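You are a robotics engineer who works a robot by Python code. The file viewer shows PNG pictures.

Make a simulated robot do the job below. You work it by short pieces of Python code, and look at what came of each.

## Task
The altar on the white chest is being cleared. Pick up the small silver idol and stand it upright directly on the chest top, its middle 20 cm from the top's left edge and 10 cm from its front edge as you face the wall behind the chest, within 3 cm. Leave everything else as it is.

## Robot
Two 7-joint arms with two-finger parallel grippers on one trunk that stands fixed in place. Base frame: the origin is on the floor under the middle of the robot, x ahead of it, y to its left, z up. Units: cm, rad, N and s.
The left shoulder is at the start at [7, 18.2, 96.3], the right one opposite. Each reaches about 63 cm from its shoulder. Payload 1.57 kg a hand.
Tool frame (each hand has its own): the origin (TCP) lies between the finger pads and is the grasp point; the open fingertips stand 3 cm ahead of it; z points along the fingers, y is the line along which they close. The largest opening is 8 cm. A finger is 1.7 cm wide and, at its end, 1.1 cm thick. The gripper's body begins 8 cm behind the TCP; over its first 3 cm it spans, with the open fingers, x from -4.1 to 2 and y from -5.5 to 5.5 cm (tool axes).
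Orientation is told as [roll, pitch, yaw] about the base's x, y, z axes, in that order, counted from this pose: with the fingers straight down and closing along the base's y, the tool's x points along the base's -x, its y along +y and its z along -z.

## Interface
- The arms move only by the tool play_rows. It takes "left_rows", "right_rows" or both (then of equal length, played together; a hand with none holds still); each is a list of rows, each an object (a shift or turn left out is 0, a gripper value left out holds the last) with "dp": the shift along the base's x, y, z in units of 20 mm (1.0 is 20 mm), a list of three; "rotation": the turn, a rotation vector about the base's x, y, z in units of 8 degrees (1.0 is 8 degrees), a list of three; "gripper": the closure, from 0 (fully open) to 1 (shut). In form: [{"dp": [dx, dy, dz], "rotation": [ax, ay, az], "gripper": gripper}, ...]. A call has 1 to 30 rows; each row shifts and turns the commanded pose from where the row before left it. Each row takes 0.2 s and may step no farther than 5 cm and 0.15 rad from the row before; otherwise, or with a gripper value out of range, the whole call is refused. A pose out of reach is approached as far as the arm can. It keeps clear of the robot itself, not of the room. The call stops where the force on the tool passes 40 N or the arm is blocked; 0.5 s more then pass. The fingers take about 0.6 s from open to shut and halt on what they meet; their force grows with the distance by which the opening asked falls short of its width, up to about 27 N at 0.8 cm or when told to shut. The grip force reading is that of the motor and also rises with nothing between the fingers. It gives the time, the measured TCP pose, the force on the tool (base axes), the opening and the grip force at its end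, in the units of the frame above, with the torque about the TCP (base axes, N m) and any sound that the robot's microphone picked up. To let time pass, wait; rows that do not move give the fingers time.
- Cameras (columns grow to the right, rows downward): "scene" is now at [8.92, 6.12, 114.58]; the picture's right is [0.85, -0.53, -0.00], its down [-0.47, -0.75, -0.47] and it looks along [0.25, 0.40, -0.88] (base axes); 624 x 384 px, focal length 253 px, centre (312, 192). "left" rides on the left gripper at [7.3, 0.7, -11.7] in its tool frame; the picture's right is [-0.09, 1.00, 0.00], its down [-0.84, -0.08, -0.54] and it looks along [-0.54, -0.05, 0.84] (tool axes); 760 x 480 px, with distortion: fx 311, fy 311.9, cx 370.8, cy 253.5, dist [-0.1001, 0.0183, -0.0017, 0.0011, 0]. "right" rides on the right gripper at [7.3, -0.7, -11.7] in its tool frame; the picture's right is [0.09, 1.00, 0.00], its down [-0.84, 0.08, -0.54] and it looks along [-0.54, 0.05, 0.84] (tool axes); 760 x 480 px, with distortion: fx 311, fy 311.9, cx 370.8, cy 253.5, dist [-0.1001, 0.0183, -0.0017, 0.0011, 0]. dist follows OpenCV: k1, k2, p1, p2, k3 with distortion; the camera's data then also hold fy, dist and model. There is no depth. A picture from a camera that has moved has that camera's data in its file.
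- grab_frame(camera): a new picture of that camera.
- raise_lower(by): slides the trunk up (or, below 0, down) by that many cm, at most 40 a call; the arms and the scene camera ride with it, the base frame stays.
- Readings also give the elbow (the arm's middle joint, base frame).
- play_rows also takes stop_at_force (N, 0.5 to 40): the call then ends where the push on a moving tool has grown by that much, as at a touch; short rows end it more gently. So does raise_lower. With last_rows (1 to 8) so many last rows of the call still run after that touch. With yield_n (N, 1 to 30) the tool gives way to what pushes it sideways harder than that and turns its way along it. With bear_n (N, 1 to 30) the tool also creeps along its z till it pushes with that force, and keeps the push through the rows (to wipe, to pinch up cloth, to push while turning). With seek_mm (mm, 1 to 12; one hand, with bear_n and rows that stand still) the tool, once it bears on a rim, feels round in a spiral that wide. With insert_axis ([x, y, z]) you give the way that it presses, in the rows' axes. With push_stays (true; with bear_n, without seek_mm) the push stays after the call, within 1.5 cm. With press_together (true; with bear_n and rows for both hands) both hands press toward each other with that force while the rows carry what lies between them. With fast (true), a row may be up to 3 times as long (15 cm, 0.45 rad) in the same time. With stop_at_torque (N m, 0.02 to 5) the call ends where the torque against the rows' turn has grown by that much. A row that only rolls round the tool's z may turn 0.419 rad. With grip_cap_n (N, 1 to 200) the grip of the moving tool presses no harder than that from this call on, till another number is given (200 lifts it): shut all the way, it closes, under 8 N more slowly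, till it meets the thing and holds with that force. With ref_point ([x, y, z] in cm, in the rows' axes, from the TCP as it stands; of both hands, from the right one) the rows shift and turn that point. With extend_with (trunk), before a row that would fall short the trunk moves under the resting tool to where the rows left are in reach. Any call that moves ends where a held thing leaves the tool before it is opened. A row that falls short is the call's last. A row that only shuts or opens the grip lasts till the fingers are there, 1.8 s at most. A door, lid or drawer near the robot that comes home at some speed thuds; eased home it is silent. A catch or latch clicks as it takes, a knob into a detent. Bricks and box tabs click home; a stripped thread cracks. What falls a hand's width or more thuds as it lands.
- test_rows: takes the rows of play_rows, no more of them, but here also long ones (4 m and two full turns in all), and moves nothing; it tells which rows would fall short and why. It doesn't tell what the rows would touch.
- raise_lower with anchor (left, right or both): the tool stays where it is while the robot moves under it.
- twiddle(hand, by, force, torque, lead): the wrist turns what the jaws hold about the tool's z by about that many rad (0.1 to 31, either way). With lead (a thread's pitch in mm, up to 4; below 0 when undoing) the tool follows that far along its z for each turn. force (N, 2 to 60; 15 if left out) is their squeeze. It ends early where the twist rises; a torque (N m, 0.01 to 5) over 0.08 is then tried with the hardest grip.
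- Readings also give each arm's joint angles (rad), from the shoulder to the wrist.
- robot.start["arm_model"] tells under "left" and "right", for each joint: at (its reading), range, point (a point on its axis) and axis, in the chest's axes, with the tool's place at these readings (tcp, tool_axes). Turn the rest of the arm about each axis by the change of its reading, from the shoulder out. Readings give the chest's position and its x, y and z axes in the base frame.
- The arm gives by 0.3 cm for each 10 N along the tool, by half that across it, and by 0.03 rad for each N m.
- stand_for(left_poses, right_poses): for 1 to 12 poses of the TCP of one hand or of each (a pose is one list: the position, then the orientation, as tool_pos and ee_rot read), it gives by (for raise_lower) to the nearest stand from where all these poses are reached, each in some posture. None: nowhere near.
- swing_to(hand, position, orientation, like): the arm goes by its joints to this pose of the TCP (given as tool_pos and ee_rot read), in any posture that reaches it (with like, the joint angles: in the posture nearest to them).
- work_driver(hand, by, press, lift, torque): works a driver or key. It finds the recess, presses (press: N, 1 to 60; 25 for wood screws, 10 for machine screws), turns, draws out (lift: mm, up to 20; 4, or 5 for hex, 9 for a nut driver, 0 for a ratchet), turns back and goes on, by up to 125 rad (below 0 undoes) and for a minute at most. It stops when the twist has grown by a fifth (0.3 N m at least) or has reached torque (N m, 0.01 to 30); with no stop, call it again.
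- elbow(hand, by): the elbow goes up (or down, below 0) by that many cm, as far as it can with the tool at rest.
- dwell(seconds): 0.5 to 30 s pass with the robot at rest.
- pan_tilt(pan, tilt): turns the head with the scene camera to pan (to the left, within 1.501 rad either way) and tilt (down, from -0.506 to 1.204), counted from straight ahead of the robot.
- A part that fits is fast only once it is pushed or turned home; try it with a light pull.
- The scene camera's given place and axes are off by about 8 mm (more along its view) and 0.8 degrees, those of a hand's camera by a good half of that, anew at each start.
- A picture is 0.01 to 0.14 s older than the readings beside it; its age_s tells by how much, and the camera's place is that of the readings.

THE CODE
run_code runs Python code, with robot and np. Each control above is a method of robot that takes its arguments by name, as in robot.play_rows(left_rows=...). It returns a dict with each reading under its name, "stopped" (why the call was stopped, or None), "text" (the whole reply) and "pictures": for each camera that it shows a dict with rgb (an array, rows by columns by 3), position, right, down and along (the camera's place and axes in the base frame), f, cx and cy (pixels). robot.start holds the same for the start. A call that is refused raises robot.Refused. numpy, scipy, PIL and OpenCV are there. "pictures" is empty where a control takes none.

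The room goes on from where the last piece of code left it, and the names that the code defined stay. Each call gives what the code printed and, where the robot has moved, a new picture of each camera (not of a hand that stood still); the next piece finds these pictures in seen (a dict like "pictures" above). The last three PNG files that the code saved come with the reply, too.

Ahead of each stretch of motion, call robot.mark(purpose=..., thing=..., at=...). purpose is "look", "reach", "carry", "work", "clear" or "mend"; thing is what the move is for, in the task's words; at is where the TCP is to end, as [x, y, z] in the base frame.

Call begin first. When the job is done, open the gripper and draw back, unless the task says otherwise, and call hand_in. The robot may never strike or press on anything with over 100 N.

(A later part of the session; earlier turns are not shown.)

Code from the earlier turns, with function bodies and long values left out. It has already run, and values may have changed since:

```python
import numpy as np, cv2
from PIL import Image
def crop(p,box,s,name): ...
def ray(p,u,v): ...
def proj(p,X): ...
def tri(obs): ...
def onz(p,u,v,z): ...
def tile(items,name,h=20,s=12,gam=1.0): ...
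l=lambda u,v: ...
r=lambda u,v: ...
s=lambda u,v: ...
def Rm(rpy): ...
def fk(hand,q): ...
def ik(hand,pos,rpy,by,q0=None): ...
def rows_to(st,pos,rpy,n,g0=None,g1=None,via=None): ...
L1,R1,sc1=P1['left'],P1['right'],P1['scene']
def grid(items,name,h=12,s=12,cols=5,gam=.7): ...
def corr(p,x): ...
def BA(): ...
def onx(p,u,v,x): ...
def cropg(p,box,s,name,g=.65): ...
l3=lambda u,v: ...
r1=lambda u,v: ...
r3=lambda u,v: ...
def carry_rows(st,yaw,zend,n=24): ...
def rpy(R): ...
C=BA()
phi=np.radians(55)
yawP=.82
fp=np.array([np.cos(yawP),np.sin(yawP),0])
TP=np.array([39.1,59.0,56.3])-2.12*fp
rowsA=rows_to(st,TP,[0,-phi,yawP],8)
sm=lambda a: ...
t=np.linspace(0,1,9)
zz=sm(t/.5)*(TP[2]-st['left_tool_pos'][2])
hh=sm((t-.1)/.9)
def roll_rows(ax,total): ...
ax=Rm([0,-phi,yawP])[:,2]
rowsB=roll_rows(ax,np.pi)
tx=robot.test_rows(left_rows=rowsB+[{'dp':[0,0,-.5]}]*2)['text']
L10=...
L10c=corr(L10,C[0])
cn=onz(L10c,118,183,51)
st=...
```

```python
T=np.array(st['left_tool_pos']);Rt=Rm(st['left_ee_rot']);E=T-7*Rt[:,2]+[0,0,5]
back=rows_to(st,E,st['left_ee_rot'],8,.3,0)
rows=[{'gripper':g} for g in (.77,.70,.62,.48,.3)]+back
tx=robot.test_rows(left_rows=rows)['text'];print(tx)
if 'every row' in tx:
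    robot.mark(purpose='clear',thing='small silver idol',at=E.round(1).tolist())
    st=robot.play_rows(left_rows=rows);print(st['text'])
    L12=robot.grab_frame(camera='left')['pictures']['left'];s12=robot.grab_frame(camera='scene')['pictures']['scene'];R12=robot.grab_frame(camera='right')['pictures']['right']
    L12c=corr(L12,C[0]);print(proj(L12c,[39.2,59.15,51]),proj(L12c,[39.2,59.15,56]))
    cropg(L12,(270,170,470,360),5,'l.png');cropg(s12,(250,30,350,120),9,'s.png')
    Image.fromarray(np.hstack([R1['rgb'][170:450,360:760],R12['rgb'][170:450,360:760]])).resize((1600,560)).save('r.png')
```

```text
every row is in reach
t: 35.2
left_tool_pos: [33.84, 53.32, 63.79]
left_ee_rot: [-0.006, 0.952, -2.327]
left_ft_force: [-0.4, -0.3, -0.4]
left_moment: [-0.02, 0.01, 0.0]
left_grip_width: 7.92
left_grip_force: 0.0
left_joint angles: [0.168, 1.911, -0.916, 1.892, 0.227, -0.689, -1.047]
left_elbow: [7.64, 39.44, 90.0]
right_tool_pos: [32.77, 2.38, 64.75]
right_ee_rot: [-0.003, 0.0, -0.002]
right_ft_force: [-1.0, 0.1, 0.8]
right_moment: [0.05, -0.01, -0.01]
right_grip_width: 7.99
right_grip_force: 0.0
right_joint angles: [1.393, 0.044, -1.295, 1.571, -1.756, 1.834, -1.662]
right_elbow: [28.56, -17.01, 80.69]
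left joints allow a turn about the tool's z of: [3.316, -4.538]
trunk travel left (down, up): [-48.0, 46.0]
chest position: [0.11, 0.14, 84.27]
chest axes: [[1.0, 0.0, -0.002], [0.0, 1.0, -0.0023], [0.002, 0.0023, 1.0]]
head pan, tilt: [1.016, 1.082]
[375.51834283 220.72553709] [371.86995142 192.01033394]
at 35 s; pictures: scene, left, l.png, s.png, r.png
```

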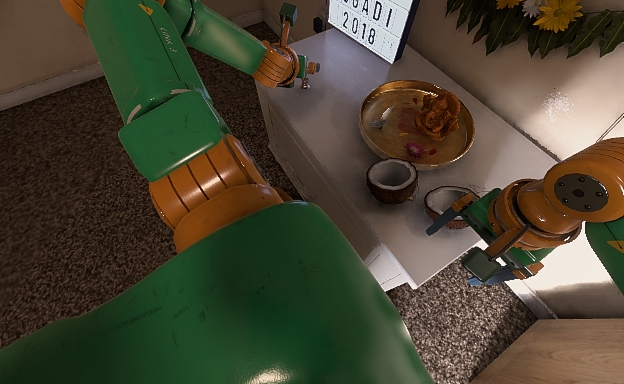

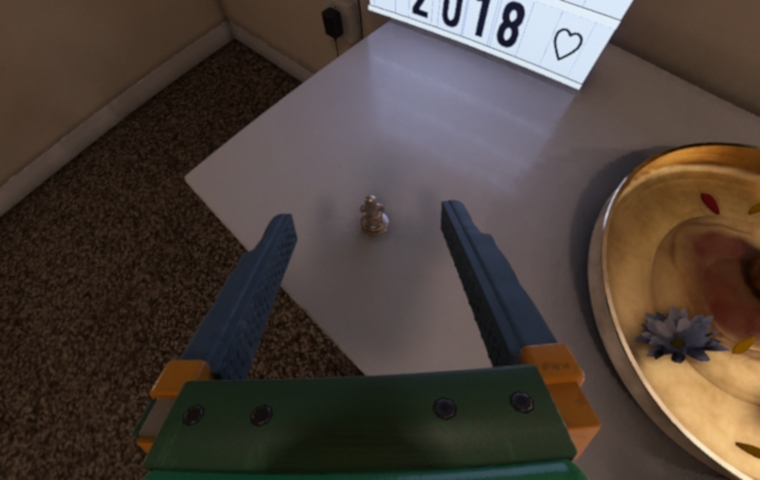

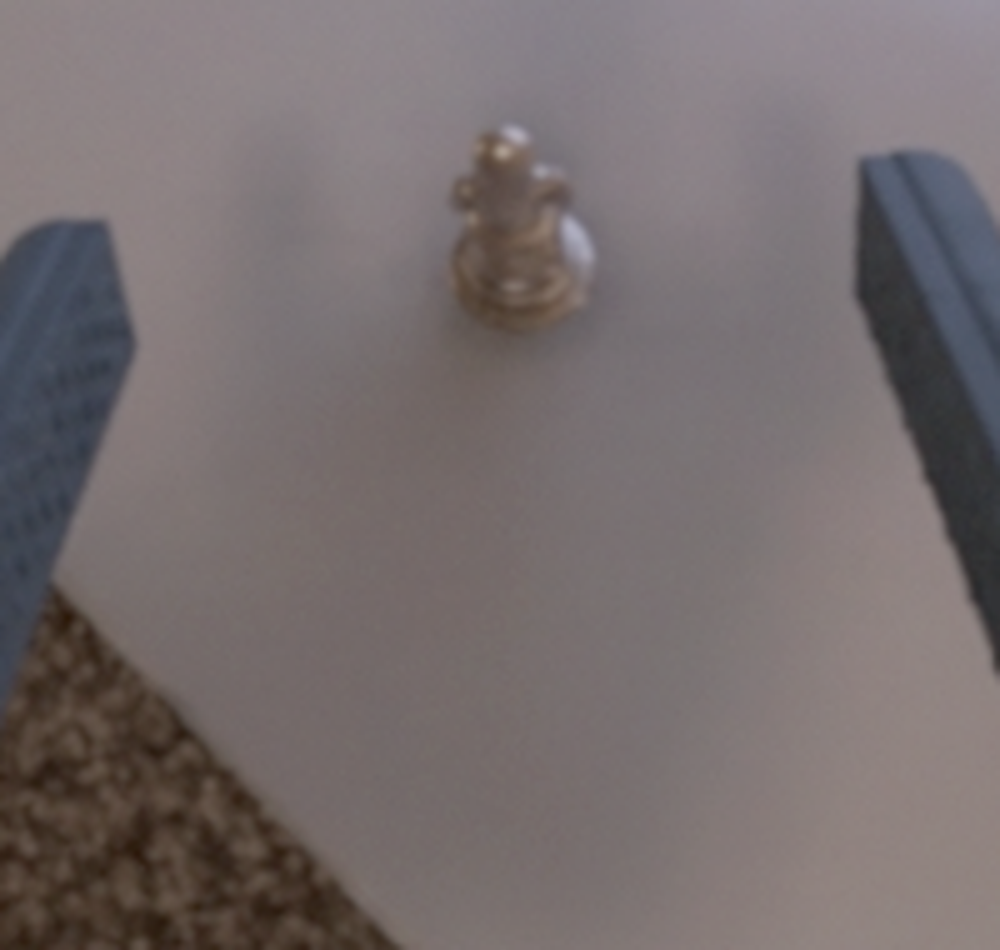

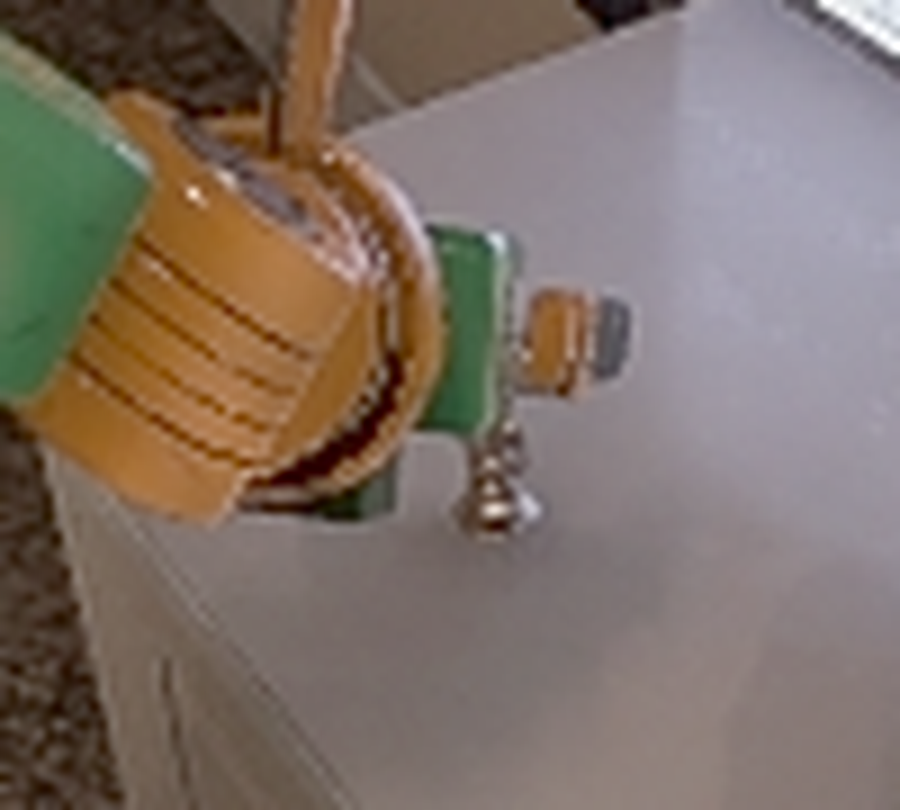

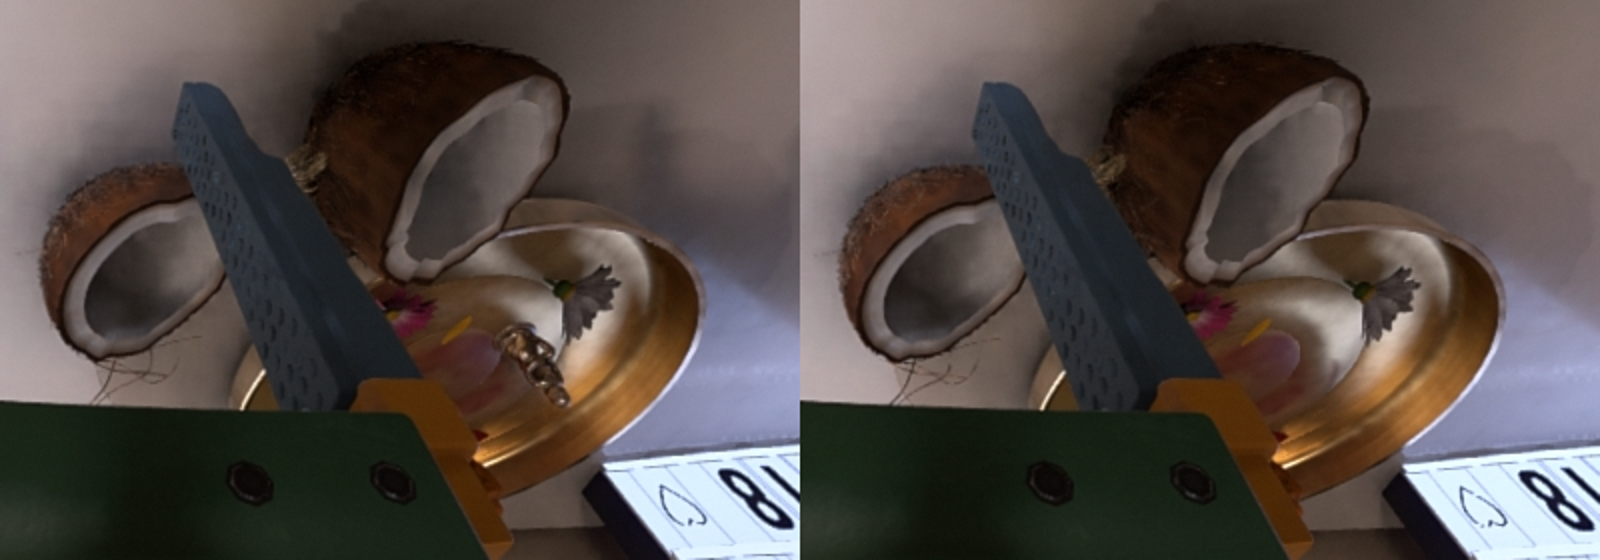

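```python
for P in (L12c,L12):
    b=onz(P,374.3,222,51.1)[:2];c=onz(P,184,178,51)[:2];le=onz(P,385,23,51)[:2];fe=onz(P,362,372,51)[:2]
    dist=lambda e:abs((e-c)[0]*(b-c)[1]-(e-c)[1]*(b-c)[0])/np.linalg.norm(e-c)
    print(b,c,'from left',dist(le).round(1),'from front',dist(fe).round(1))
```

```text
[39.  59.1] [28.89 78.59] from left 19.6 from front 10.2
[38.99 59.42] [29.12 78.91] from left 19.6 from front 10.0
at 35 s; pictures: none, as the robot has not moved
```

Request:
hand_in()

```text
Handed in.
```

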